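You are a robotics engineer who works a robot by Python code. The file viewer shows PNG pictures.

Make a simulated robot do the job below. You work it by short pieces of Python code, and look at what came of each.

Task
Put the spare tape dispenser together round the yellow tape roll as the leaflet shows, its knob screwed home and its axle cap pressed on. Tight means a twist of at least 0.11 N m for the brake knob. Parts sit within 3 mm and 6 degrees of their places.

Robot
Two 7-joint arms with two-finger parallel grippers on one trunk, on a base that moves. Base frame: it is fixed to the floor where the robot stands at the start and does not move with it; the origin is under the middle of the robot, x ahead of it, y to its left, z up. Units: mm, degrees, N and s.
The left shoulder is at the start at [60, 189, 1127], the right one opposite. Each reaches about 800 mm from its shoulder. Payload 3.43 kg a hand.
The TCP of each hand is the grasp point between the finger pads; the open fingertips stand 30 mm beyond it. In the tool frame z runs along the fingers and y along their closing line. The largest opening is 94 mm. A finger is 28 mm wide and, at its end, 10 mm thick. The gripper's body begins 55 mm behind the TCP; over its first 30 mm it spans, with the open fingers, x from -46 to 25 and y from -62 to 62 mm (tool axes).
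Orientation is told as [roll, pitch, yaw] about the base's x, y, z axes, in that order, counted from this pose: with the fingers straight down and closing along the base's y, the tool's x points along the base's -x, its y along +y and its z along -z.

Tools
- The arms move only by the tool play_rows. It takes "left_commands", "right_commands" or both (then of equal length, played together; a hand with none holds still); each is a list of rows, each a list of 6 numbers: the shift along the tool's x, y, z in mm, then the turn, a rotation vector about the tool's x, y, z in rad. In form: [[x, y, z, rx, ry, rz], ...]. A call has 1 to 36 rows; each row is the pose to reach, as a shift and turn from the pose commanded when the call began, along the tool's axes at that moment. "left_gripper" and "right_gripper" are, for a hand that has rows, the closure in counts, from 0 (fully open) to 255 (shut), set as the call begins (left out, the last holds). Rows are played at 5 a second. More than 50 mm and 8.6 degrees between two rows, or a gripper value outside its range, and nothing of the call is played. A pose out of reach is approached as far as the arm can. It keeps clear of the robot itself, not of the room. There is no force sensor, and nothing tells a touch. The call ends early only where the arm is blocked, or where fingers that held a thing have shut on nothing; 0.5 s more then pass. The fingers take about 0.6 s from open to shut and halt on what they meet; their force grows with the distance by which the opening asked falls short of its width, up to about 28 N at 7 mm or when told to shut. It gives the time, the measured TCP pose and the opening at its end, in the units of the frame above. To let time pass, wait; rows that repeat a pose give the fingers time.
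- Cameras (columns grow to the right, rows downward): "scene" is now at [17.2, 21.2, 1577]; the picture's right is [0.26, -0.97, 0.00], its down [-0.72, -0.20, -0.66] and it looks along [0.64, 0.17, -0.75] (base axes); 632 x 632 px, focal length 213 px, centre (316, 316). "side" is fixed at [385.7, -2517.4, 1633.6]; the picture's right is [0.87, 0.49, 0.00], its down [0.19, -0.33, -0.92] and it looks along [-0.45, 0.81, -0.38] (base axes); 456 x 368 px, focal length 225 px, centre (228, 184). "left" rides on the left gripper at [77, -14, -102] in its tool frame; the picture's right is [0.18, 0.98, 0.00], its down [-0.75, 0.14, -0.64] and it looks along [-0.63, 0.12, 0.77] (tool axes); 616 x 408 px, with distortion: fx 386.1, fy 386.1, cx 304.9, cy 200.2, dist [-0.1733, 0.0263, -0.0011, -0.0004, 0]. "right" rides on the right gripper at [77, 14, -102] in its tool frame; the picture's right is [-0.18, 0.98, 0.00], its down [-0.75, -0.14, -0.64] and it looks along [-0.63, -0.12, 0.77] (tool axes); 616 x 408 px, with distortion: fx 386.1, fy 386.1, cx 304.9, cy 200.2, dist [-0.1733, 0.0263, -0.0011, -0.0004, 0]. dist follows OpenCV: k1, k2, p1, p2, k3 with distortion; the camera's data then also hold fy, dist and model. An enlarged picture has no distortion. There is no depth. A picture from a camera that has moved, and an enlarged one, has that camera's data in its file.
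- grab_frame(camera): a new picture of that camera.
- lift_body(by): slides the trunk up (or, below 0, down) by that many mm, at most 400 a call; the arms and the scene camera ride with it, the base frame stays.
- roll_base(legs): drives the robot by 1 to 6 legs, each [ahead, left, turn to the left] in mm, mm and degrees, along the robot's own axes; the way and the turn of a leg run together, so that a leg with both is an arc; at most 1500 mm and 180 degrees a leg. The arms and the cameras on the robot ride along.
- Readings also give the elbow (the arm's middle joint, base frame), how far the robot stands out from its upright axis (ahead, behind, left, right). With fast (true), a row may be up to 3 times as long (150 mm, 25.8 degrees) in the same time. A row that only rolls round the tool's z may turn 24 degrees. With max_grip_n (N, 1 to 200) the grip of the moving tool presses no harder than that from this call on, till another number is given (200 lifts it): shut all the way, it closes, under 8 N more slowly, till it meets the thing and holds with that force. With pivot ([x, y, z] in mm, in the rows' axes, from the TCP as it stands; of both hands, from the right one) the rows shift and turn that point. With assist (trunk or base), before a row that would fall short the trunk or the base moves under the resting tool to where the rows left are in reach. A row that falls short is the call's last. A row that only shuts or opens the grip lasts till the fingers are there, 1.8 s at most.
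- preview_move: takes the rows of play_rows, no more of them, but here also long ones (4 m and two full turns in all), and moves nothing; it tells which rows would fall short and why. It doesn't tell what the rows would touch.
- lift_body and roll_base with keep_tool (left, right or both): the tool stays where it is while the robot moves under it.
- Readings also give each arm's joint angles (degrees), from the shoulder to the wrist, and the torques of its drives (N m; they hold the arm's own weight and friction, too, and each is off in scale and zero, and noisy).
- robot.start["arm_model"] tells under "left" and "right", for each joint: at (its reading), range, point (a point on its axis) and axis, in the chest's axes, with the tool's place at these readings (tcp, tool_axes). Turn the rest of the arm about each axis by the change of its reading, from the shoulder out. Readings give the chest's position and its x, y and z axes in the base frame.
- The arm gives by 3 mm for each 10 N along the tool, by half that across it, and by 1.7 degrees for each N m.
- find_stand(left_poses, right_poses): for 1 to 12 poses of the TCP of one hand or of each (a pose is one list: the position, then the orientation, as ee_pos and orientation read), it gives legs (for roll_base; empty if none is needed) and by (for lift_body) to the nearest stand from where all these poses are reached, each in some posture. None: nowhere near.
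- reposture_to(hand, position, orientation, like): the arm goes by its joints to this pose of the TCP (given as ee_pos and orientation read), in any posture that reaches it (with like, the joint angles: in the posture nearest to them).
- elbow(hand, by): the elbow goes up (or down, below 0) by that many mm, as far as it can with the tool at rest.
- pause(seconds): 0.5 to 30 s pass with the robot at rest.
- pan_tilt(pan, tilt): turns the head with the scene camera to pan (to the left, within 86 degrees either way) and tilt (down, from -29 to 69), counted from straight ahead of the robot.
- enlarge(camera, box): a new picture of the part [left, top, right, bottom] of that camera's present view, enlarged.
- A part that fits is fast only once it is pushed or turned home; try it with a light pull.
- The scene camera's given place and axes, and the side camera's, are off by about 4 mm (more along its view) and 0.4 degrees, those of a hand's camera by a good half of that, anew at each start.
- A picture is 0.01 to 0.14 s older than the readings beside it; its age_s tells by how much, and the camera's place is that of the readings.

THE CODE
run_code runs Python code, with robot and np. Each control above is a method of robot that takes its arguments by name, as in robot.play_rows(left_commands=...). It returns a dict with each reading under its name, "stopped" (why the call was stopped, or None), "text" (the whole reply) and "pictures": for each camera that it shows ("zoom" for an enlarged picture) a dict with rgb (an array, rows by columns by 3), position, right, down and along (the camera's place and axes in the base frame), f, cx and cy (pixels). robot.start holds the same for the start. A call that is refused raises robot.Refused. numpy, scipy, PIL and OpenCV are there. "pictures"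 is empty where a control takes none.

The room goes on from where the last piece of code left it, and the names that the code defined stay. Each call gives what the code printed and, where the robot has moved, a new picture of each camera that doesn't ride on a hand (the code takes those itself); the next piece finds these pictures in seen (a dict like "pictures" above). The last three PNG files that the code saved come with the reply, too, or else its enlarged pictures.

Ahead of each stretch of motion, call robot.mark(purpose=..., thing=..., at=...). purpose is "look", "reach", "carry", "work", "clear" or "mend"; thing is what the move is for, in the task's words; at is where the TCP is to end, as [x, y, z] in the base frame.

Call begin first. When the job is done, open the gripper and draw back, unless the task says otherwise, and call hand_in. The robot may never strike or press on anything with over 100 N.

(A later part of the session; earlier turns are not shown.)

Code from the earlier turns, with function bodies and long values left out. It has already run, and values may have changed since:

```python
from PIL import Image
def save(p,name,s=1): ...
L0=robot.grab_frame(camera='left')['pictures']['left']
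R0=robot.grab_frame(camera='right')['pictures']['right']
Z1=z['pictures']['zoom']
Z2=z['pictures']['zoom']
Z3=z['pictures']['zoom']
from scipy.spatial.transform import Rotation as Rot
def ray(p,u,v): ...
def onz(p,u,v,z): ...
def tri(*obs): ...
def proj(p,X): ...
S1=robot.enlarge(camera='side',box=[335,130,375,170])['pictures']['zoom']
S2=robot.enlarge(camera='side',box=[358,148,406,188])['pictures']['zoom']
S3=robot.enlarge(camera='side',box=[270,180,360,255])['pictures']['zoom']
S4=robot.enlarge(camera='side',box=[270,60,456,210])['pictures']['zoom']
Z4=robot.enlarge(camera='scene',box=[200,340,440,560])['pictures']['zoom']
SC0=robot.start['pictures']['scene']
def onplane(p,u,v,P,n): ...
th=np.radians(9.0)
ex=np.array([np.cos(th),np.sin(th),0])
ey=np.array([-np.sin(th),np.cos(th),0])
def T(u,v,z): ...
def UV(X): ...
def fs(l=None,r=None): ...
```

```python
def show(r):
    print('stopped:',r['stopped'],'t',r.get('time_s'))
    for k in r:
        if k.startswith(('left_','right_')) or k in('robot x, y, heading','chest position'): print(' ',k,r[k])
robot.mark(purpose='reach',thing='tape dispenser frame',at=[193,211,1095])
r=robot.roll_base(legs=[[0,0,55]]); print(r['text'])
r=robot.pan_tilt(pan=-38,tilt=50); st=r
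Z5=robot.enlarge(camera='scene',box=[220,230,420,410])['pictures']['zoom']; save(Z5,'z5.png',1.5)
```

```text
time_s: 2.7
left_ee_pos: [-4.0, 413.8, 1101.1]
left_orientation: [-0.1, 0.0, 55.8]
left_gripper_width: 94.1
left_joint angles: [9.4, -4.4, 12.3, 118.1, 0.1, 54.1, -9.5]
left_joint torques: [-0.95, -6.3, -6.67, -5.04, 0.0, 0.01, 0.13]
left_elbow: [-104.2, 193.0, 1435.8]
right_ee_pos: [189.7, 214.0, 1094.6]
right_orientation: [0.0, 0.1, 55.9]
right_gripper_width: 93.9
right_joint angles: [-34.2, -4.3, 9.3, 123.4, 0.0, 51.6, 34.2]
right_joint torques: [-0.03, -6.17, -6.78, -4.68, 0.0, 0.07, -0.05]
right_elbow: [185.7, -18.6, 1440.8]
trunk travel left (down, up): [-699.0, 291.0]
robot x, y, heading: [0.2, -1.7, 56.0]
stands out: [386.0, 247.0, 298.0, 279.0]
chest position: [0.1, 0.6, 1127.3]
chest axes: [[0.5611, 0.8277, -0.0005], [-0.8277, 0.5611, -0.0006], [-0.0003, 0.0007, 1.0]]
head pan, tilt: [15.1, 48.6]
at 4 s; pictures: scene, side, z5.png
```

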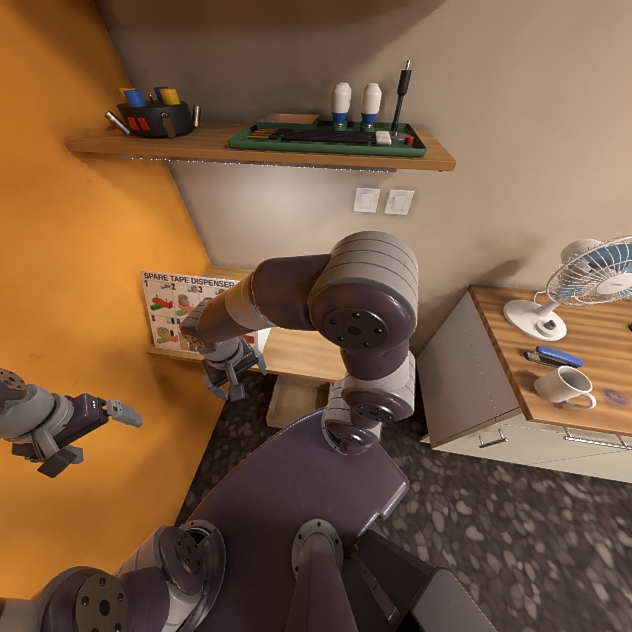

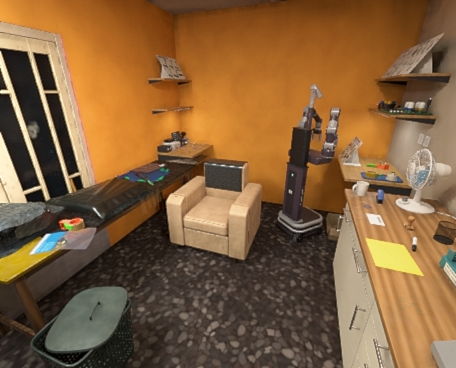

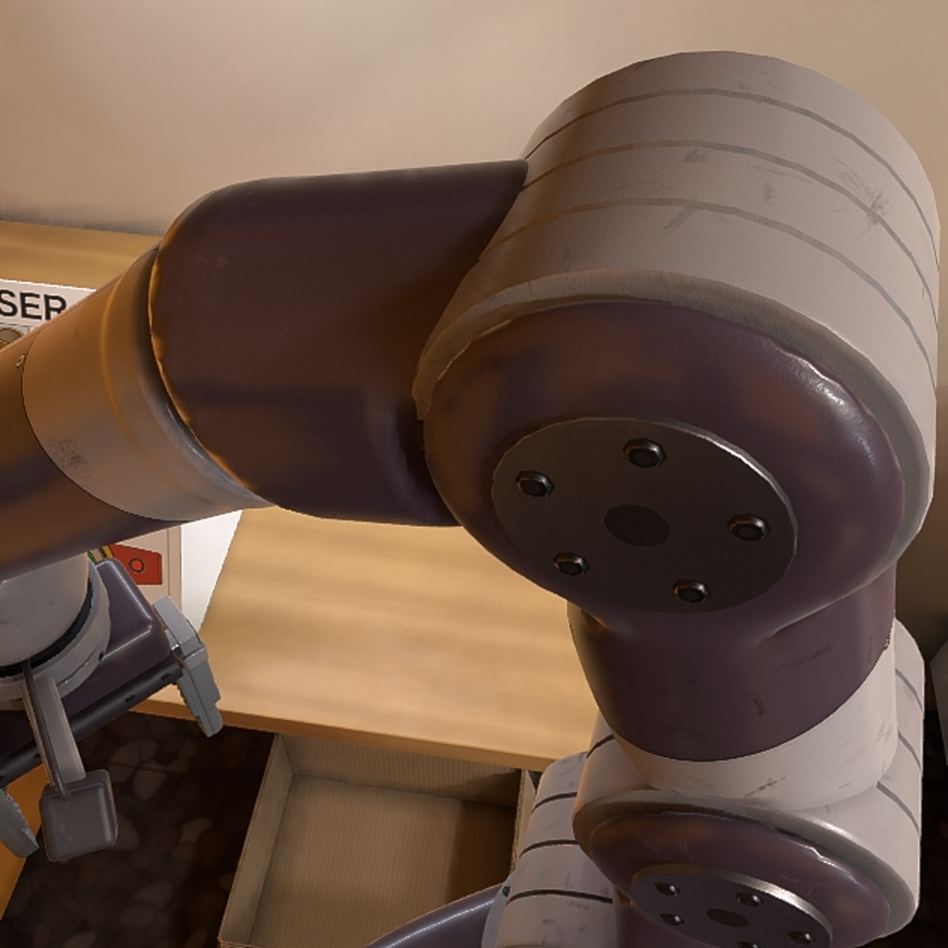

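```python
Z6=robot.enlarge(camera='scene',box=[135,262,245,372])['pictures']['zoom']; save(Z6,'z6.png',1.6)
L1=robot.grab_frame(camera='left')['pictures']['left']
R1=robot.grab_frame(camera='right')['pictures']['right']
def saver(p,name,s=2):
    im=Image.fromarray(p['rgb']).rotate(180); im.resize((int(im.width*s),int(im.height*s)),Image.LANCZOS).save(name)
saver(L1,'l1.png');saver(R1,'r1.png')
print(st['text'])
```

```text
time_s: 4.3
left_ee_pos: [-3.4, 414.0, 1102.4]
left_orientation: [0.0, 0.2, 55.8]
left_gripper_width: 94.1
left_joint angles: [9.4, -4.4, 12.3, 118.1, 0.0, 54.1, -9.4]
left_joint torques: [-0.58, -6.62, -6.8, -4.8, 0.02, 0.01, 0.08]
left_elbow: [-103.5, 194.4, 1435.2]
right_ee_pos: [190.0, 214.5, 1095.0]
right_orientation: [0.0, 0.1, 55.8]
right_gripper_width: 93.9
right_joint angles: [-34.1, -4.3, 9.3, 123.4, 0.0, 51.6, 34.1]
right_joint torques: [-0.13, -5.81, -6.78, -4.77, -0.03, 0.12, -0.03]
right_elbow: [185.7, -18.6, 1440.8]
trunk travel left (down, up): [-699.0, 291.0]
robot x, y, heading: [0.2, -1.7, 55.9]
stands out: [386.0, 247.0, 297.0, 279.0]
chest position: [0.4, 0.6, 1127.3]
chest axes: [[0.5622, 0.827, -0.0005], [-0.827, 0.5622, -0.0004], [0.0, 0.0007, 1.0]]
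head pan, tilt: [-37.9, 49.9]
at 4 s; pictures: z6.png, l1.png, r1.png
```

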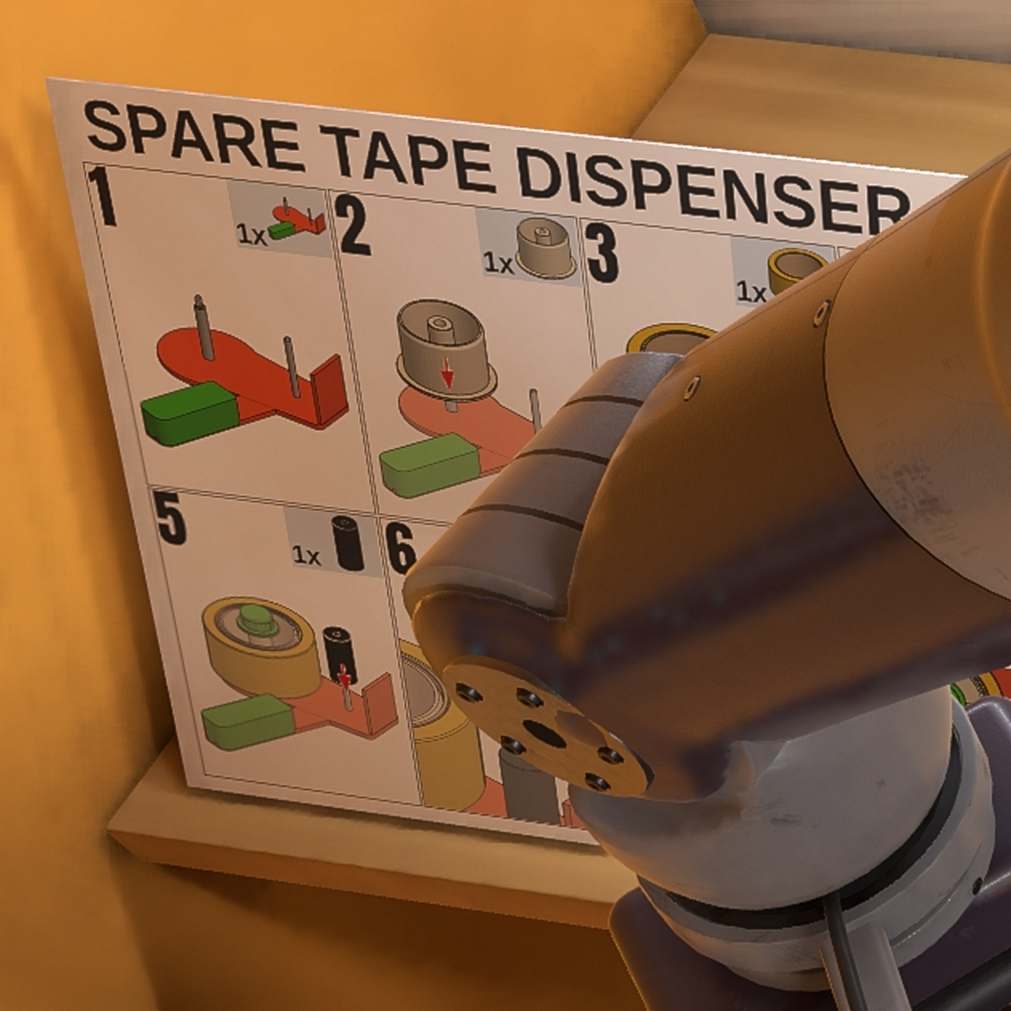

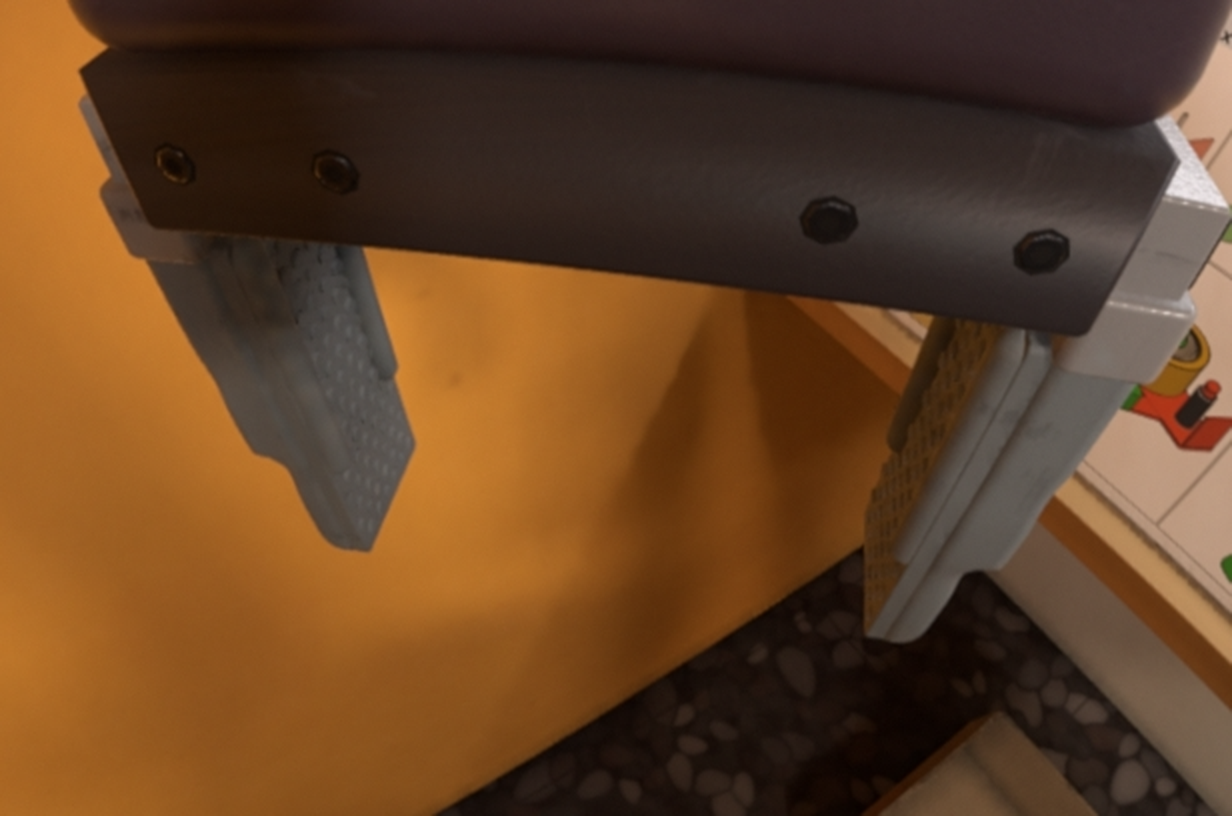

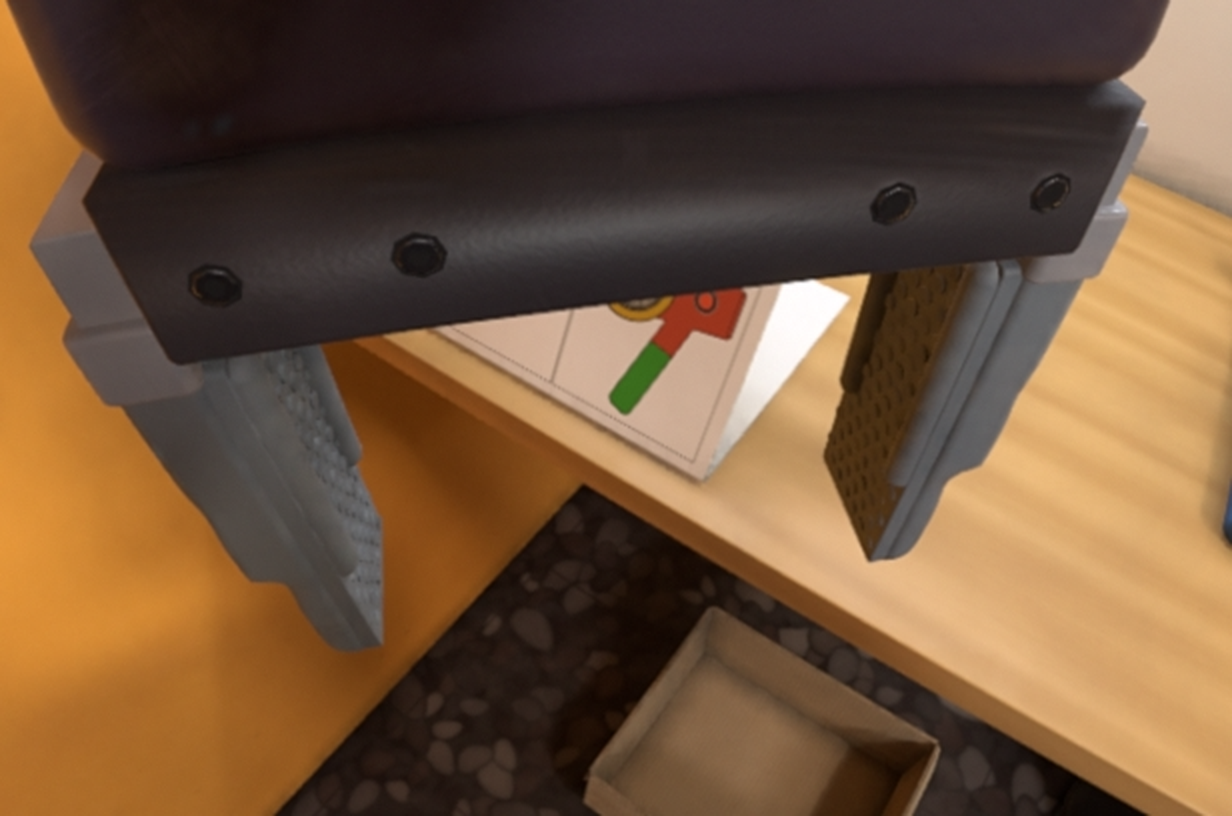

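```python
from scipy.interpolate import PchipInterpolator, CubicSpline
from scipy.spatial.transform import Slerp, RotationSpline
from scipy.optimize import least_squares
RD=np.diag([-1.,1,-1])
def RM(rpy): return Rot.from_euler('xyz',rpy,degrees=True).as_matrix()@RD
def RPY(R): return Rot.from_matrix(R@RD.T).as_euler('xyz',degrees=True)
def pose(h,s=None):
    s=s or st; return np.array(s[h+'_ee_pos'],float),RM(s[h+'_orientation'])
def path(p0,R0,wps,step=35,astep=6.5,nmin=2,ease=True):
    P=np.array([p0]+[np.array(w[0],float) for w in wps]); Rs=Rot.from_matrix([R0]+[w[1] if np.ndim(w[1])==2 else RM(w[1]) for w in wps])
    d=[max(np.linalg.norm(P[i+1]-P[i])/step,np.degrees((Rs[i].inv()*Rs[i+1]).magnitude())/astep,0.05) for i in range(len(wps))]
    s=np.r_[0,np.cumsum(d)]; L=s[-1]
    n=max(nmin,int(np.ceil(L+(1.6 if ease else 0))))
    w=np.ones(n)
    if ease and n>=3:
        w[0]=.5;w[-1]=.3
        if n>=4:w[-2]=.65
    t=np.clip(np.cumsum(w)/w.sum()*L,0,L)
    return list(zip(PchipInterpolator(s,P)(t),Slerp(s,Rs)(t).as_matrix()))
def rows(p0,R0,pl): return [[*map(float,R0.T@(p-p0)),*map(float,Rot.from_matrix(R0.T@R).as_rotvec())] for p,R in pl]
def cnt(w): return int(round(np.clip(255*(1-w/94.),0,255)))
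CMD={}
def brief(r,h):
    print(h,'stop',r['stopped'],'t',r['time_s'],'pos',r[h+'_ee_pos'],'ori',r[h+'_orientation'],'w',r[h+'_gripper_width'],'\n   q',r[h+'_joint angles'],'tau',r[h+'_joint torques'],'chest',r['chest position'])
def go(h,wps,w=None,cmd=False,preview=False,grip=None,**kw):
    global st
    p0,R0=CMD[h] if cmd else pose(h)
    pl=path(p0,R0,wps,**kw); a={h+'_commands':rows(p0,R0,pl)}
    if preview:
        r=robot.preview_move(**a); print(len(pl),r['text']); return r
    if w is not None: a[h+'_gripper']=cnt(w)
    if grip is not None: a['max_grip_n']=grip
    r=robot.play_rows(**a); st=r; CMD[h]=pl[-1]; brief(r,h); return r
def gripper(h,w,grip=None):
    global st
    a={h+'_commands':[[0,0,0,0,0,0]],h+'_gripper':cnt(w)}
    if grip is not None: a['max_grip_n']=grip
    r=robot.play_rows(**a); st=r; brief(r,h); return r
def mark(p,t,at): robot.mark(purpose=p,thing=t,at=[float(round(a,1)) for a in at])
AM=robot.start['arm_model']
def fk(h,q,s=None):
    s=s or st; m=AM[h]; R=np.eye(3);t=np.zeros(3);pts=[];axs=[]
    for i in range(7):
        p=np.array(m['point'][i]);a=np.array(m['axis'][i]);a=a/np.linalg.norm(a)
        pts.append(R@p+t);axs.append(R@a)
        Ri=Rot.from_rotvec(a*np.radians(q[i]-m['at'][i])).as_matrix()
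        t=R@(p-Ri@p)+t;R=R@Ri
    C=np.array(s['chest axes']).T;c=np.array(s['chest position'])
    return np.array([C@p+c for p in pts]),np.array([C@a for a in axs]),C@(R@np.array(m['tcp'])+t)+c,C@R@np.array(m['tool_axes']).T
def ik(h,p,R,q0=None):
    if np.ndim(R)==1:R=RM(R)
    q0=np.array(st[h+'_joint angles'] if q0 is None else q0,float);rg=np.array(AM[h]['range'])
    def f(q):
        _,_,pp,RR=fk(h,q);return np.r_[pp-p,200*Rot.from_matrix(R.T@RR).as_rotvec(),0.003*(q-q0)]
    o=least_squares(f,np.clip(q0,rg[:,0]+.1,rg[:,1]-.1),bounds=(rg[:,0],rg[:,1]));return o.x.round(1),round(np.linalg.norm(o.fun[:6]),1)
print(fk('right',st['right_joint angles'])[2],st['right_ee_pos'])
W=[(T(400,110,1085),[0,-15,40]),(T(600,125,1040),[0,-35,24]),(T(720,180,975),[0,-45,22]),([740,317,901],[0,-45,22])]
q=None
for p,o in W+[(T(605,0,901),[0,-45,22])]:
    q,e=ik('right',np.array(p),o,q);pts=fk('right',q)[0];print(q,e,'elbow',UV(pts[3]),'wrist',UV(pts[5]))
go('right',W,preview=True)
print('leaflet corner',tri((Z1,633/1.5,833/1.5),(L0,569/1.5,32/1.5),(R1,616-704/2,408-480/2)))
print('base corner',tri((Z1,740/1.5,455/1.5),(L0,535/1.5,288/1.5),(R1,616-850/2,408-297/2)))
```

```text
[ 190.917  213.291 1095.317] [190.0, 214.5, 1095.0]
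[  2.9  -8.7  12.4 129.   -6.1  32.8  17.6] 0.0 elbow [ 194.185  -71.323 1440.863] wrist [ 354.295   82.788 1282.879]
[ 16.4   1.9  42.6  90.7 -39.5  13.9  51.4] 0.0 elbow [ 301.037  -14.318 1375.275] wrist [ 486.554   94.527 1207.713]
[ 16.5  25.4  55.2  48.3 -58.9  14.2  70.5] 0.0 elbow [ 378.066   30.385 1262.759] wrist [ 578.53   147.501 1119.798]
[ 18.2  55.   35.2  37.5 -52.9  13.8  63.2] 0.0 elbow [ 432.583   52.306 1183.485] wrist [ 639.017  164.841 1045.422]
[ 36.2   7.7  65.7  91.   -3.5 -29.4   1.3] 0.0 elbow [ 359.336  -52.14  1297.074] wrist [ 463.578  -32.605 1045.879]
20 every row is in reach
leaflet corner (array([338.4, 300. , 849.5]), [1.5, 1.7, 0.9])
base corner (array([532.1, 332.1, 844.4]), [2.2, 2.1, 0.2])
at 4 s; pictures: scene, side
```

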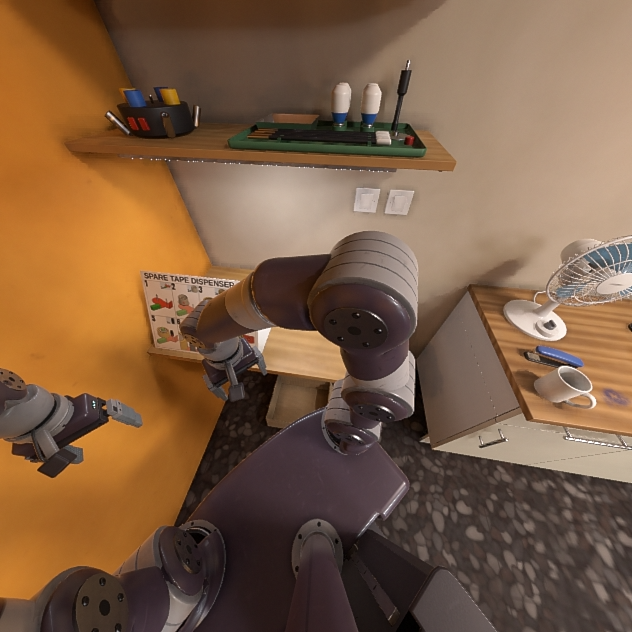

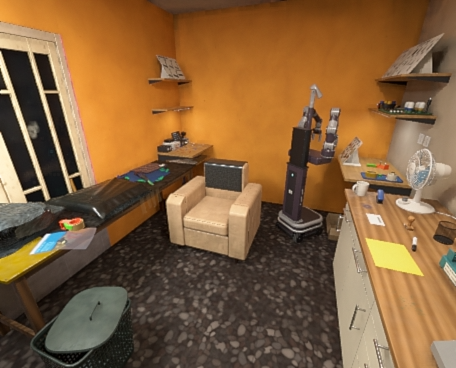

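```python
mark('reach','tape dispenser frame',T(600,125,1030))
go('right',[(T(400,110,1080),[0,-14,40]),(T(600,125,1030),[0,-30,24])],step=40)
def cam(h): return robot.grab_frame(camera=h)['pictures'][h]
def zoom(c,box): return robot.enlarge(camera=c,box=[int(round(b)) for b in box])['pictures']['zoom']
R2=cam('right');saver(R2,'r2.png'); st2=st
```

```text
right stop None t 7.8 pos [572.8, 218.5, 1030.9] ori [-0.1, -30.3, 23.9] w 93.9 
   q [16.9, 16.3, 20.3, 102.5, -33.4, 13.7, 45.7] tau [-0.12, -11.35, -9.4, -4.79, -0.14, -0.36, -0.03] chest [0.8, 0.8, 1130.6]
at 8 s; pictures: scene, side, r2.png
```

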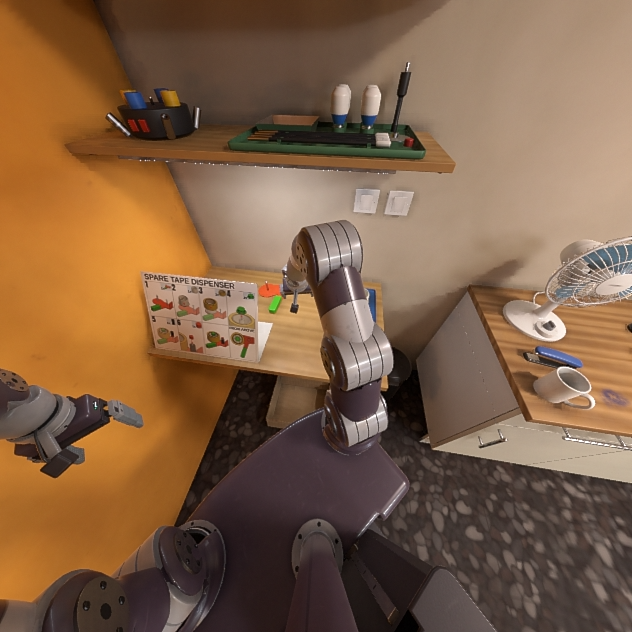

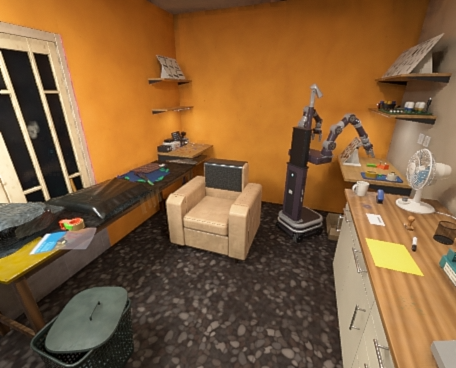

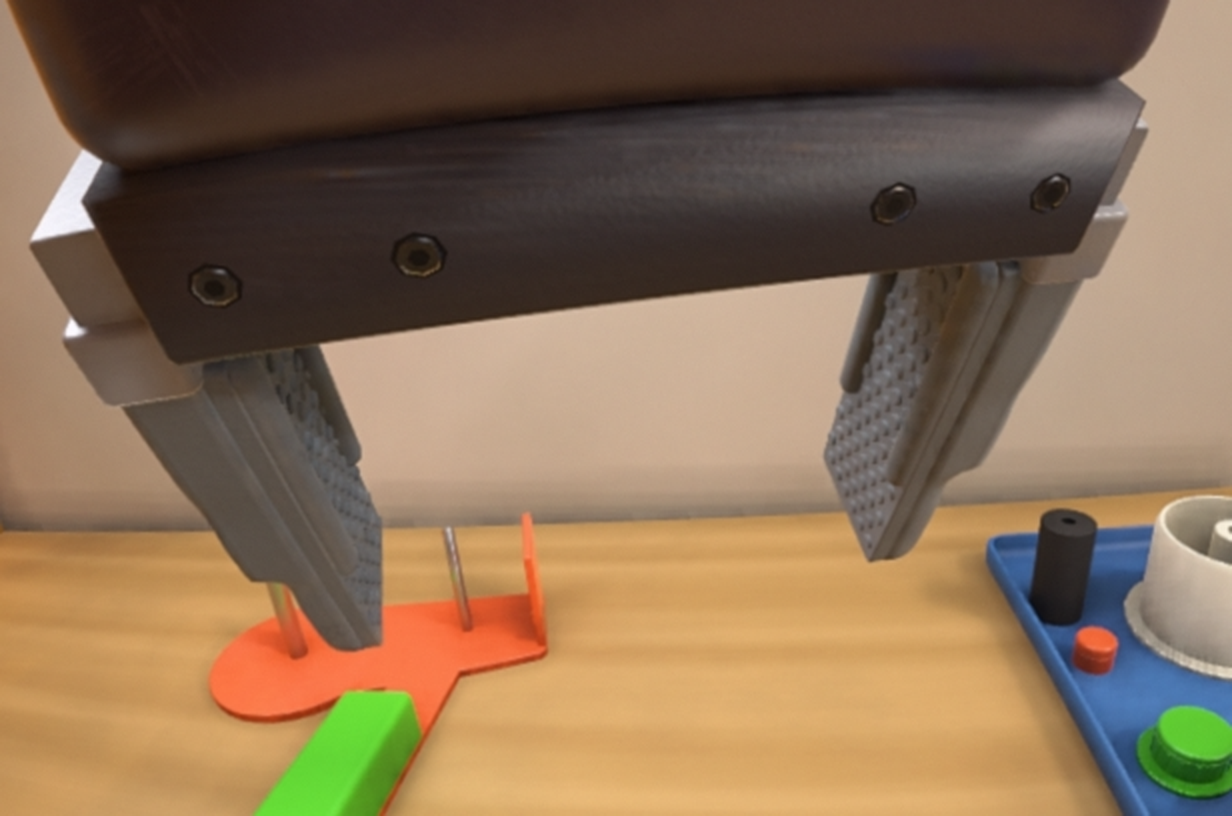

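```python
def flip(p):
    q=dict(p);H,W=p['rgb'].shape[:2];q['rgb']=np.ascontiguousarray(p['rgb'][::-1,::-1]);q['right']=-np.array(p['right']);q['down']=-np.array(p['down']);q['cx']=W-p['cx'];q['cy']=H-p['cy'];return q
def zat(c,X,half,full=None):
    full=full or cam(c);u,v=proj(full,X)[0];H,W=full['rgb'].shape[:2];hv=half*H/W
    u=np.clip(u,half,W-half);v=np.clip(v,hv,H-hv)
    z=zoom(c,[u-half,v-hv,u+half,v+hv])
    if c in('left','right'):
        z=flip(z);z['tcp']=pose(c)
    z['cam']=c
    return z
R2a=zat('right',[735,350,880],100,R2);save(R2a,'a.png',2)
R2b=zat('right',[735,55,875],125,R2);save(R2b,'b.png',2)
Z7=zoom('scene',[190,262,300,372]);save(Z7,'c.png',1.7)
print(R2a['f'],R2a['cx'],R2a['cy'],R2a['along'],R2['along'])
```

```text
1104.9 546.9 -71.80000000000001 [ 0.899  0.268 -0.346] [ 0.899  0.268 -0.346]
at 8 s; pictures: a.png, b.png, c.png
```

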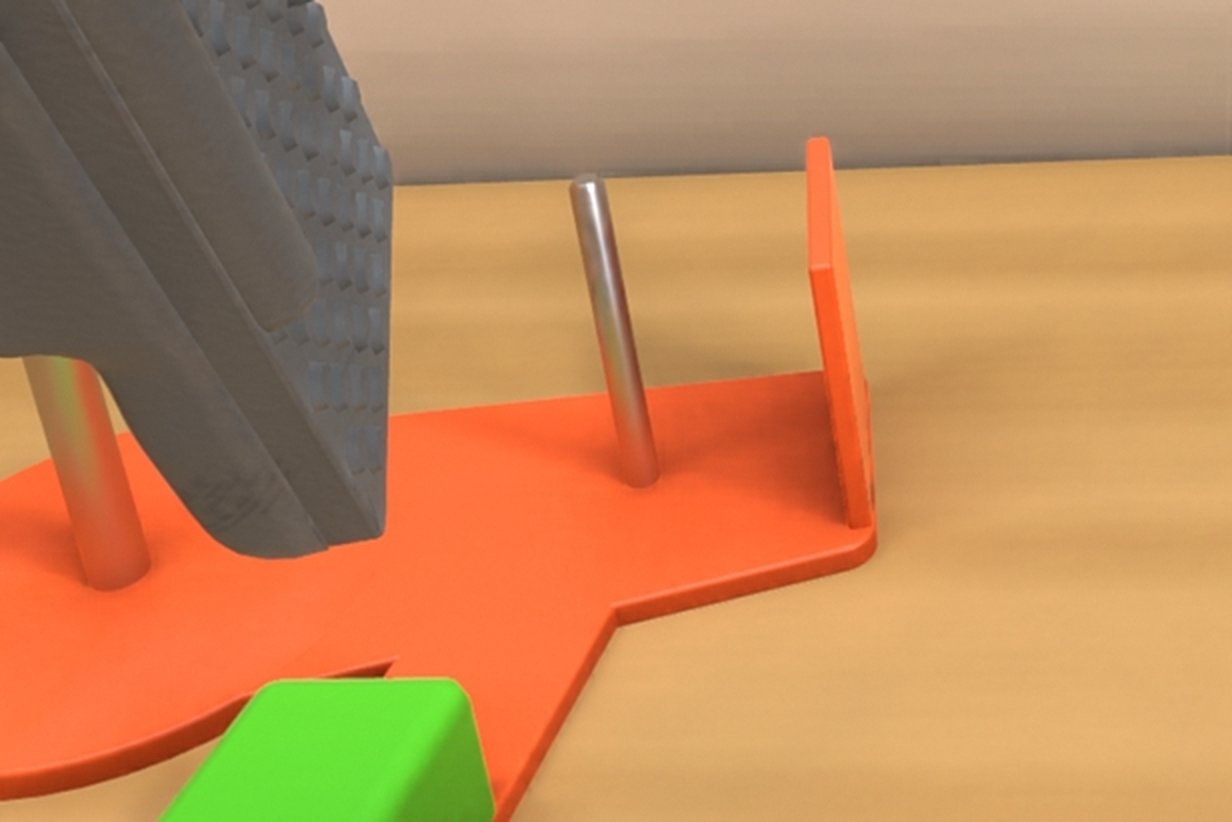

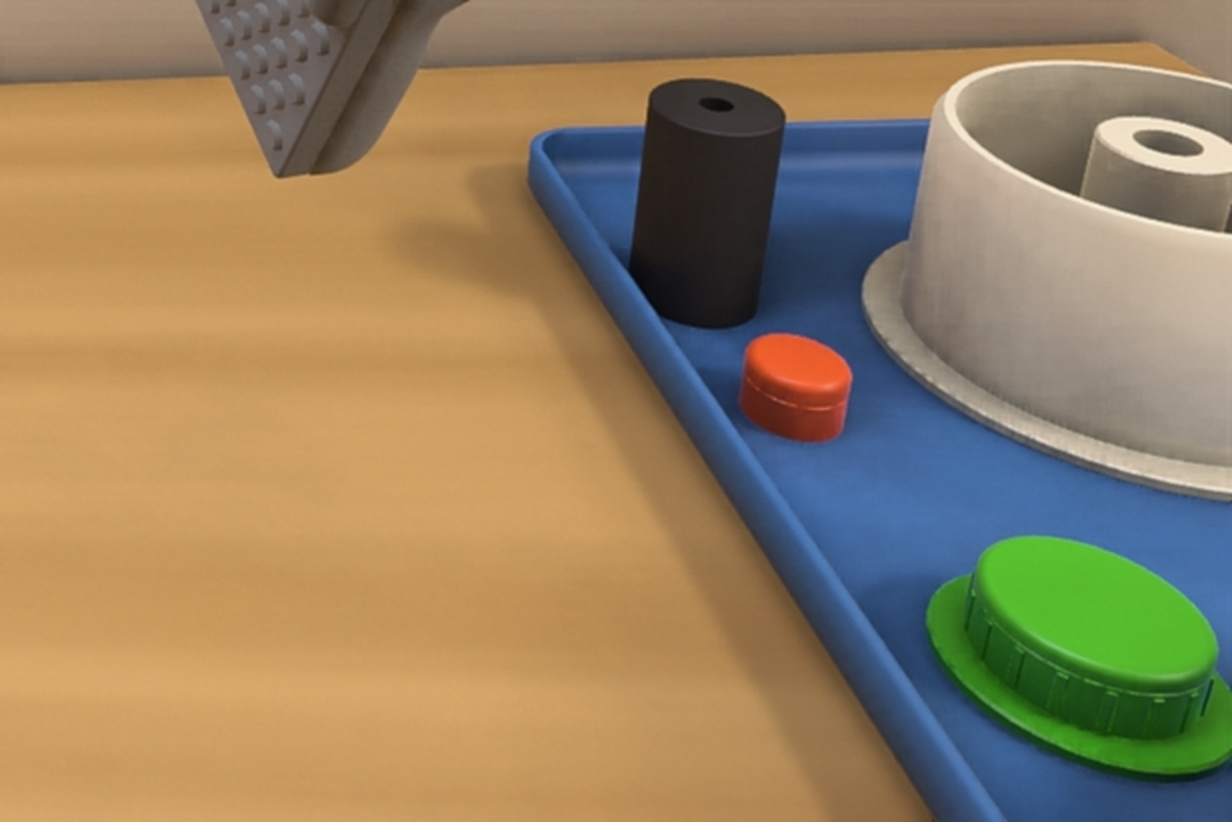

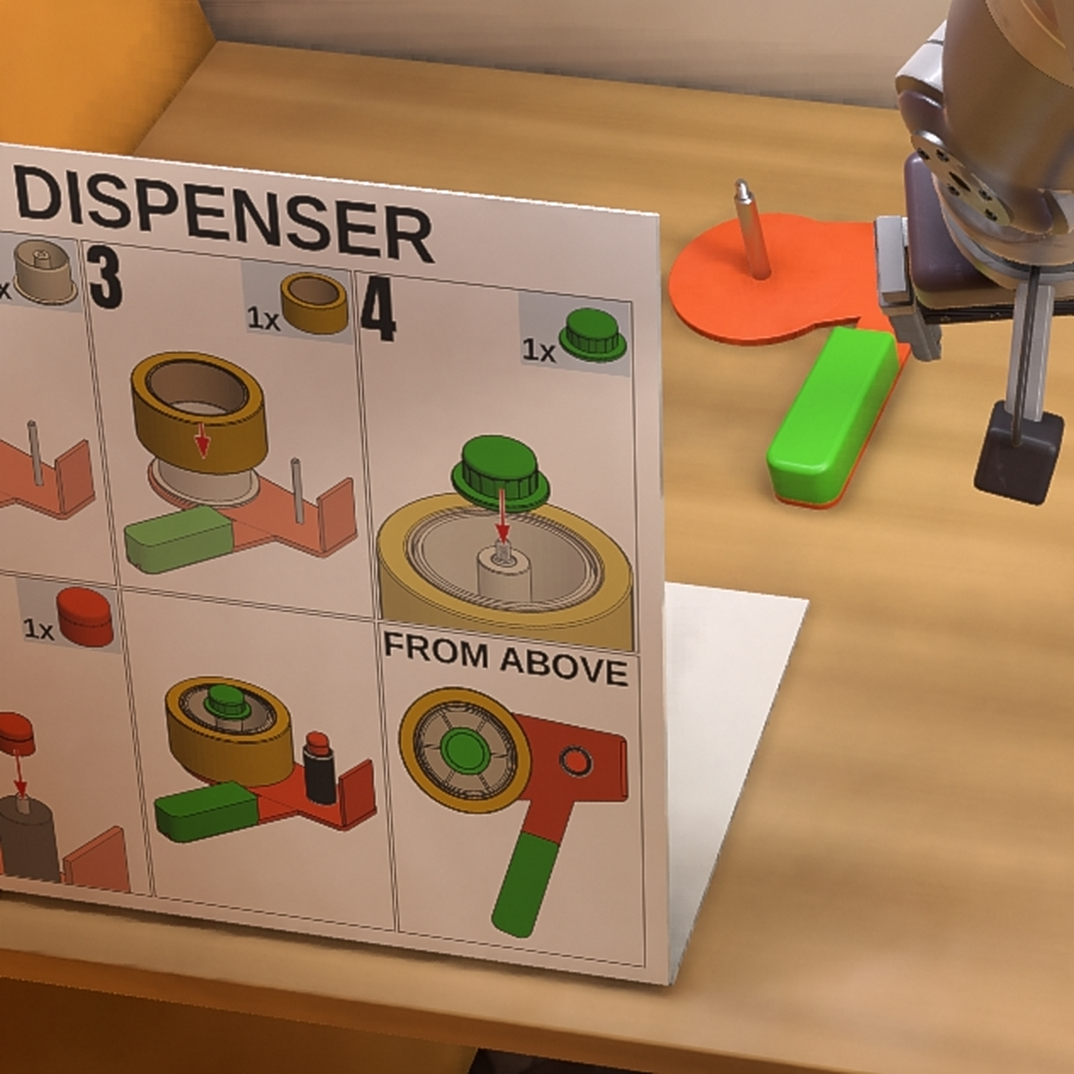

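```python
print('axle top',tri((R2a,587/2,180/2),(Z1,828/1.5,37/1.5),(S2,655/2.5,345/2.5)))
print('plate far top',tri((R2a,817/2,139/2),(Z1,901/1.5,19/1.5),(S2,742/2.5,390/2.5)))
print('plate near top',tri((R2a,821/2,266/2),(Z1,906/1.5,79/1.5),(S2,638/2.5,387/2.5)))
for z in (850,854,858):
    a=onz(R2a,860/2,526/2,z);b=onz(R2a,640/2,475/2,z);c=onz(R2a,117/2,570/2,z)
    print(z,'plate near foot',a,'small',b,'main',c,np.linalg.norm(b-c),np.degrees(np.arctan2(*(b-c)[1::-1])),'scene main',onz(Z7,762/1.7,273/1.7,z))
    a=onz(R2a,821/2,266/2,z+50);b=onz(R2a,817/2,139/2,z+50);print('  top',a,b,np.degrees(np.arctan2(*(b-a)[1::-1])))
print(UV(onz(Z7,804/1.7,508/1.7,850)),UV(onz(Z7,809/1.7,600/1.7,850)))
```

```text
axle top (array([737. , 355.7, 915.2]), [1.5, 3.2, 4.5])
plate far top (array([771.2, 330.2, 905.4]), [1.5, 2.9, 4.3])
plate near top (array([729.5, 313.2, 905.2]), [2.6, 1.8, 4.4])
850 plate near foot [742.41  319.462 850.   ] small [750.525 363.923 850.   ] main [713.278 444.312 850.   ] 88.59870430398755 -65.13983299457492 scene main [712.216 442.003 850.   ]
  top [742.517 319.331 900.   ] [783.938 336.286 900.   ] 22.261933184550603
854 plate near foot [737.48  317.082 854.   ] small [745.453 360.767 854.   ] main [708.856 439.753 854.   ] 87.05247909798439 -65.13983299457489 scene main [708.536 439.443 854.   ]
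  top [736.209 316.29  904.   ] [776.705 332.867 904.   ] 22.26193318455071
858 plate near foot [732.549 314.703 858.   ] small [740.381 357.611 858.   ] main [704.434 435.194 858.   ] 85.50625389198103 -65.13983299457496 scene main [704.856 436.882 858.   ]
  top [729.9   313.249 908.   ] [769.472 329.448 908.   ] 22.26193318455063
[623.352 259.213 850.   ] [571.63  241.731 850.   ]
at 8 s; pictures: none, as the robot has not moved
```

```python
def hd(y): return np.array([np.cos(np.radians(y)),np.sin(np.radians(y)),0])
def at(xy,z): return np.array([xy[0],xy[1],z],float)
pc=np.array([754,323.5,0]);tgt=at(pc-47*hd(23.5),947)
mark('reach','tape dispenser frame',tgt)
go('right',[(tgt,[0,-38,23.5])],w=24)
R3=cam('right');saver(R3,'r3.png')
R3a=zat('right',[745,335,885],150,R3);save(R3a,'a.png',2)
R3b=zat('right',[707,438,890],150,R3);save(R3b,'b.png',2)
```

```text
right stop None t 9.9 pos [711.2, 302.2, 944.9] ori [-0.1, -37.7, 23.7] w 24.0 
   q [18.7, 51.4, 14.9, 65.3, -36.0, 13.9, 45.8] tau [-0.41, -17.37, -11.05, -5.62, -0.2, -0.54, -0.01] chest [1.3, 1.1, 1130.6]
at 10 s; pictures: scene, side, r3.png, a.png, b.png
```

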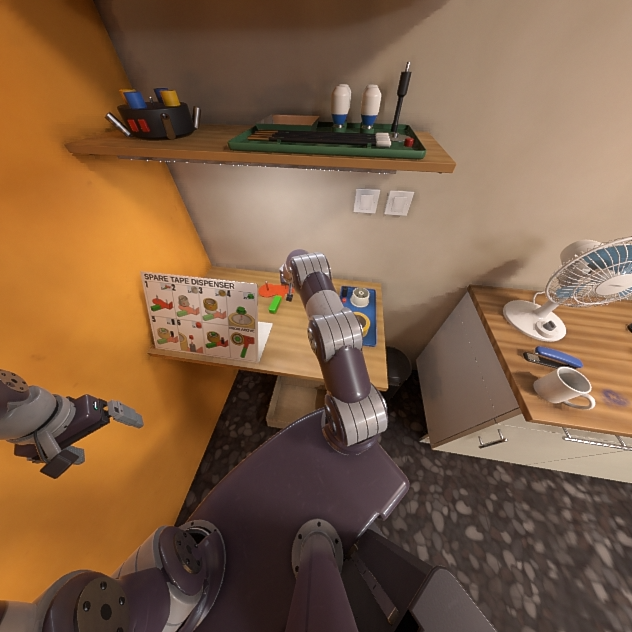

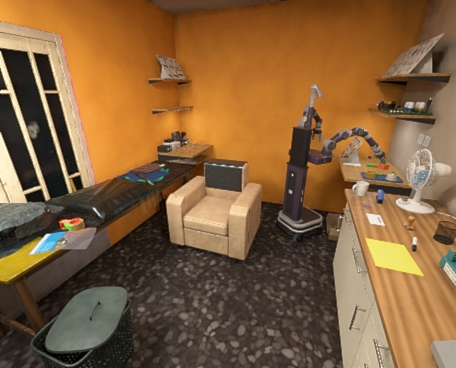

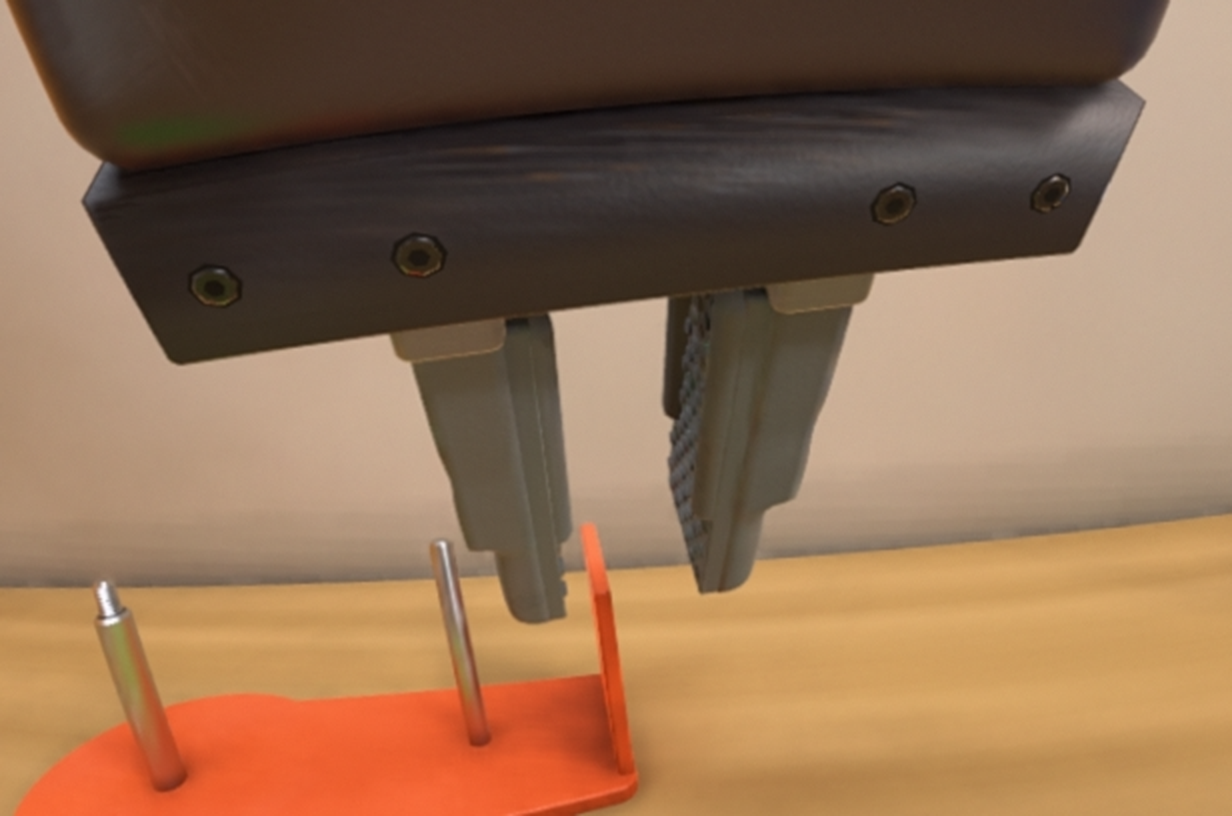

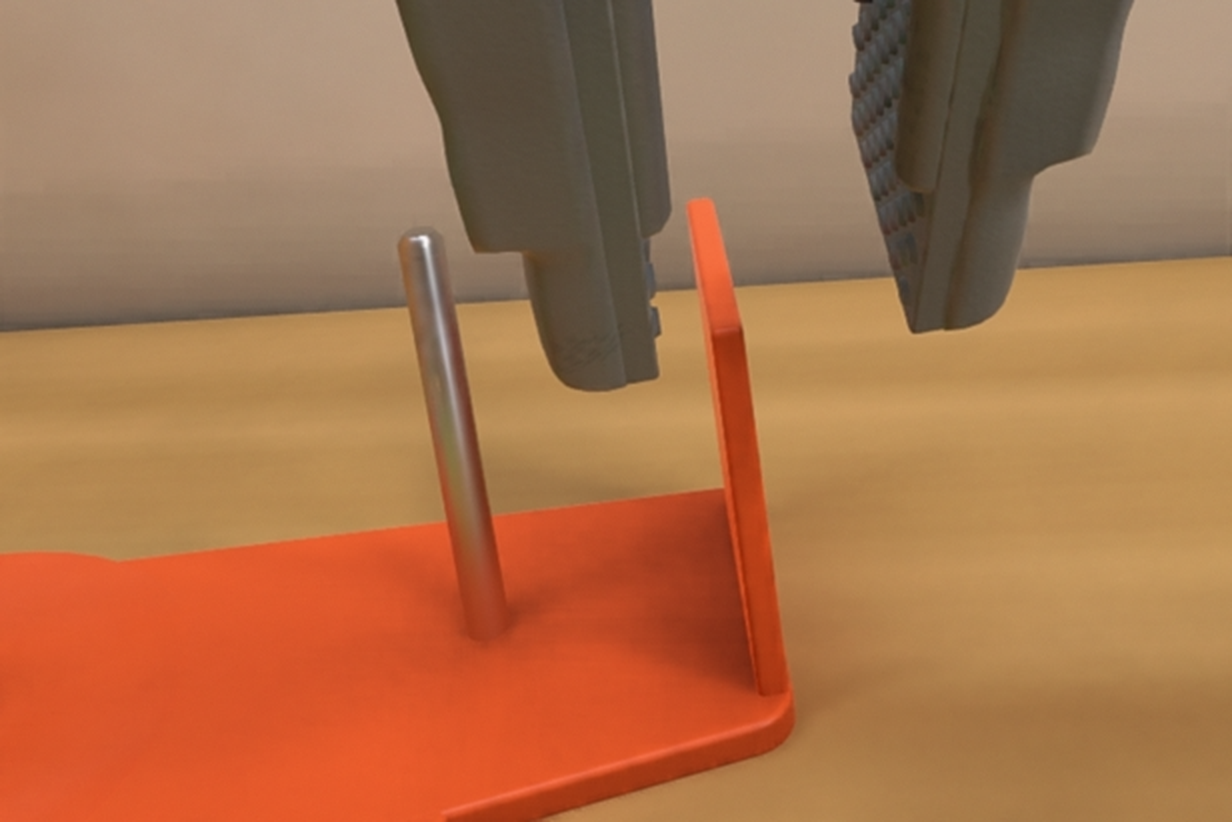

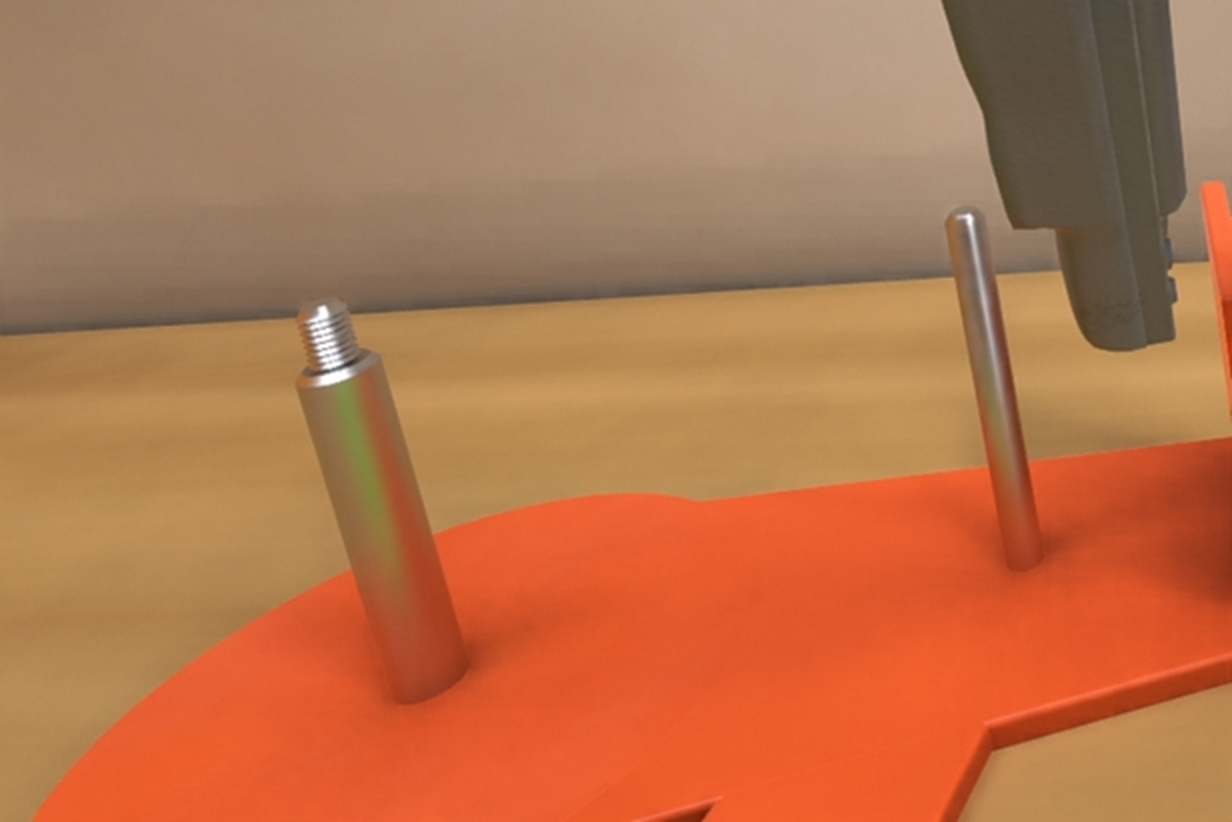

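```python
for nm,a,b in [('far top',(817,139),(700,200)),('near top',(821,266),(726,330)),('near foot',(860,526),(772,695)),('axle top',(587,180),(420,235)),('axle foot',(640,475),(486,629))]:
    print(nm,tri((R2a,a[0]/2,a[1]/2),(R3a,b[0]/2,b[1]/2)))
print('main foot',tri((R2a,117/2,570/2),(R3b,431/2,675/2)),'notch top',tri((R2a,613/2,606/2),(R3b,987/2,725/2)),'notch bot',tri((R2a,617/2,626/2),(R3b,994/2,751/2)))
def toolray(p,u,v):
    o,d=ray(p,u,v);t,R=p['tcp'];return R.T@(o-t),R.T@d
obs=[(R2a,384,536,1,47),(R2a,391,152,-1,47),(R2b,277,177,1,-47),(R3a,659,378,1,12),(R3a,914,333,1,-12)]
for p,u,v,sx,y in obs:
    o,d=toolray(p,u/2,v/2);print(o,o+d*(30-o[2])/d[2],sx,y)
```

```text
far top (array([770.9, 330.9, 907.7]), [0.9, 0.9])
near top (array([734.1, 316.1, 906.2]), [1.2, 1.2])
near foot (array([754.3, 324.8, 841.3]), [0.7, 0.7])
axle top (array([732.6, 352.3, 919.3]), [0.3, 0.3])
axle foot (array([892.2, 452.6, 738.2]), [0.5, 0.5])
main foot (array([711.2, 441.8, 853.6]), [1.4, 1.4]) notch top (array([739.6, 368.2, 830.3]), [0.7, 0.7]) notch bot (array([737.1, 366.3, 828.2]), [0.5, 0.5])
[  77.133   13.2   -101.038] [15.335 46.003 30.   ] 1 47
[  77.133   13.2   -101.038] [-12.758  46.034  30.   ] -1 47
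[  77.133   13.2   -101.038] [ 15.077 -47.205  30.   ] 1 -47
[  77.129   13.773 -102.734] [13.978 12.756 30.   ] 1 12
[  77.129   13.773 -102.734] [ 13.915 -13.047  30.   ] 1 -12
at 10 s; pictures: none, as the robot has not moved
```

```python
def camR(p): return np.array([p['right'],p['down'],p['along']]).T
st3=st
st1=dict(st2);st1.update({'right_ee_pos':[190.0,214.5,1095.0],'right_orientation':[0,0.1,55.8],'right_joint angles':[-34.1,-4.3,9.3,123.4,0.0,51.6,34.1],'chest position':[0.4,0.6,1127.3],'chest axes':[[0.5622,0.827,-0.0005],[-0.827,0.5622,-0.0004],[0.0,0.0007,1.0]]})
for s,p in [(robot.start,R0),(st1,R1),(st2,R2),(st3,R3)]:
    t,R=pose('right',s);_,_,t2,R2_=fk('right',s['right_joint angles'],s)
    print('read',R.T@(p['position']-t),np.degrees(Rot.from_matrix(R.T@camR(p)).as_rotvec()),' fk',R2_.T@(p['position']-t2),np.degrees(Rot.from_matrix(R2_.T@camR(p)).as_rotvec()),t2-t)
for i in range(3):
    o=robot.grab_frame(camera='right');print(o['pictures']['right']['position'],o['pictures']['right']['along']*100,list(o.keys()))
```

```text
read [  76.6   13.  -101.7] [-28.98  -34.88   96.137]  fk [  76.959   13.28  -101.517] [-28.986 -34.878  96.138] [ 0.354 -0.29   0.181]
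read [  77.738   13.788 -100.864] [-29.071 -35.049  96.006]  fk [  77.084   15.205 -100.674] [-28.995 -34.973  96.016] [ 0.917 -1.209  0.317]
read [  77.133   13.2   -101.038] [-28.849 -34.738  96.053]  fk [  77.442   14.26  -101.067] [-28.87  -34.883  95.966] [ 0.56  -0.765 -0.101]
read [  77.129   13.773 -102.734] [-29.042 -34.816  96.053]  fk [  77.399   15.327 -102.334] [-28.881 -34.923  96.045] [ 0.524 -1.102  0.553]
[592.2 265.2 979. ] [ 93.39  28.11 -22.07] ['stopped', 'text', 'taken', 'pictures']
[592.2 265.2 979. ] [ 93.39  28.11 -22.07] ['stopped', 'text', 'taken', 'pictures']
[592.2 265.2 979. ] [ 93.39  28.11 -22.07] ['stopped', 'text', 'taken', 'pictures']
at 10 s; pictures: none, as the robot has not moved
```

```python
for z in (904,905,906,907):
    a=onz(R3a,726/2,330/2,z);b=onz(R3a,700/2,200/2,z);print(z,a,b,np.degrees(np.arctan2(*(b-a)[1::-1])))
for z in (853,854,855,856):
    a=onz(R3a,772/2,695/2,z);b=onz(R3a,486/2,629/2,z);c=onz(R3b,431/2,675/2,z);print(z,a,b,c,np.linalg.norm(b-c),np.degrees(np.arctan2(*(b-c)[1::-1])))
g=at(np.array([755,324,0])-14*hd(24),904)
print(UV(g))
W=[(g,[0,-38,24]),(T(765,110,904),[0,-38,23]),(T(725,42,904),[0,-38,22]),(T(600,13,904),[0,-38,22])]
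q=None
for p,R in path(*pose('right'),W,step=25):
    q,e=ik('right',p,R,q);print(UV(p),q,e)
go('right',W,preview=True)
print(UV(fk('right',st['right_joint angles'])[0][1]),UV(fk('left',st['left_joint angles'])[0][1]))
Z8=zoom('scene',[325,278,400,353]);save(Z8,'c.png',1.7)
```

```text
904 [740.16  319.183 904.   ] [781.314 335.641 904.   ] 21.796862385677198
905 [738.187 318.463 905.   ] [778.792 334.702 905.   ] 21.796862385677187
906 [736.215 317.744 906.   ] [776.271 333.762 906.   ] 21.79686238567705
907 [734.242 317.024 907.   ] [773.749 332.823 907.   ] 21.79686238567716
853 [741.544 319.814 853.   ] [749.234 363.587 853.   ] [713.542 444.611 853.   ] 88.53709348167709 -66.22593961899547
854 [740.359 319.381 854.   ] [747.988 362.806 854.   ] [712.579 443.187 854.   ] 87.8344181365844 -66.22593961899551
855 [739.173 318.948 855.   ] [746.741 362.025 855.   ] [711.616 441.763 855.   ] 87.13174279149167 -66.22593961899545
856 [737.988 318.514 856.   ] [745.495 361.244 856.   ] [710.653 440.339 856.   ] 86.42906744639905 -66.22593961899551
[782.867 198.28  904.   ]
[760.73  193.384 931.979] [ 18.5  56.4  12.5  61.3 -33.8  15.1  43.6] 0.0
[778.237 198.031 910.059] [ 19.   64.3   8.7  55.3 -29.2  16.4  38.4] 0.0
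[782.677 197.25  904.   ] [ 19.3  66.2   7.9  53.9 -28.2  16.5  37.2] 0.0
[779.518 180.43  904.   ] [ 20.7  62.9  10.5  57.  -30.6  13.9  38.9] 0.0
[773.85  151.306 904.   ] [ 23.3  57.5  15.4  61.1 -34.5  10.   41.4] 0.0
[767.468 120.712 904.   ] [ 26.1  52.   21.5  63.4 -38.3   6.5  43.3] 0.0
[760.693  96.339 904.   ] [ 28.5  47.   27.9  63.9 -41.    4.2  44.5] 0.0
[749.157  72.384 904.   ] [ 30.7  40.3  37.4  62.7 -43.2   2.3  45.1] 0.0
[734.802  51.757 904.   ] [ 32.7  33.3  47.1  61.  -44.2   0.8  44.9] 0.0
[720.025  38.282 904.   ] [ 33.9  27.   55.7  59.3 -44.6  -0.1  44.5] 0.0
[702.244  27.912 904.   ] [ 34.8  20.3  64.5  57.8 -44.6  -0.9  43.8] 0.0
[680.69   19.425 904.   ] [ 35.3  12.4  74.1  56.4 -44.2  -1.4  43. ] 0.0
[655.869  13.616 904.   ] [ 35.5   3.4  84.2  55.4 -43.6  -1.5  42.3] 0.0
[628.291  11.279 904.   ] [ 34.9  -6.9  94.6  55.  -43.   -1.   42.1] 0.0
[609.127  11.999 904.   ] [ 34.1 -11.   95.   61.2  -2.9  -3.4   2.7] 0.0
[600.  13. 904.] [ 33.5 -12.7  95.   64.2   2.2  -4.6  -2. ] 0.0
12 every row is in reach
[ 180.063  -85.466 1130.829] [ -95.203  173.149 1131.08 ]
at 10 s; pictures: scene, side, c.png
```

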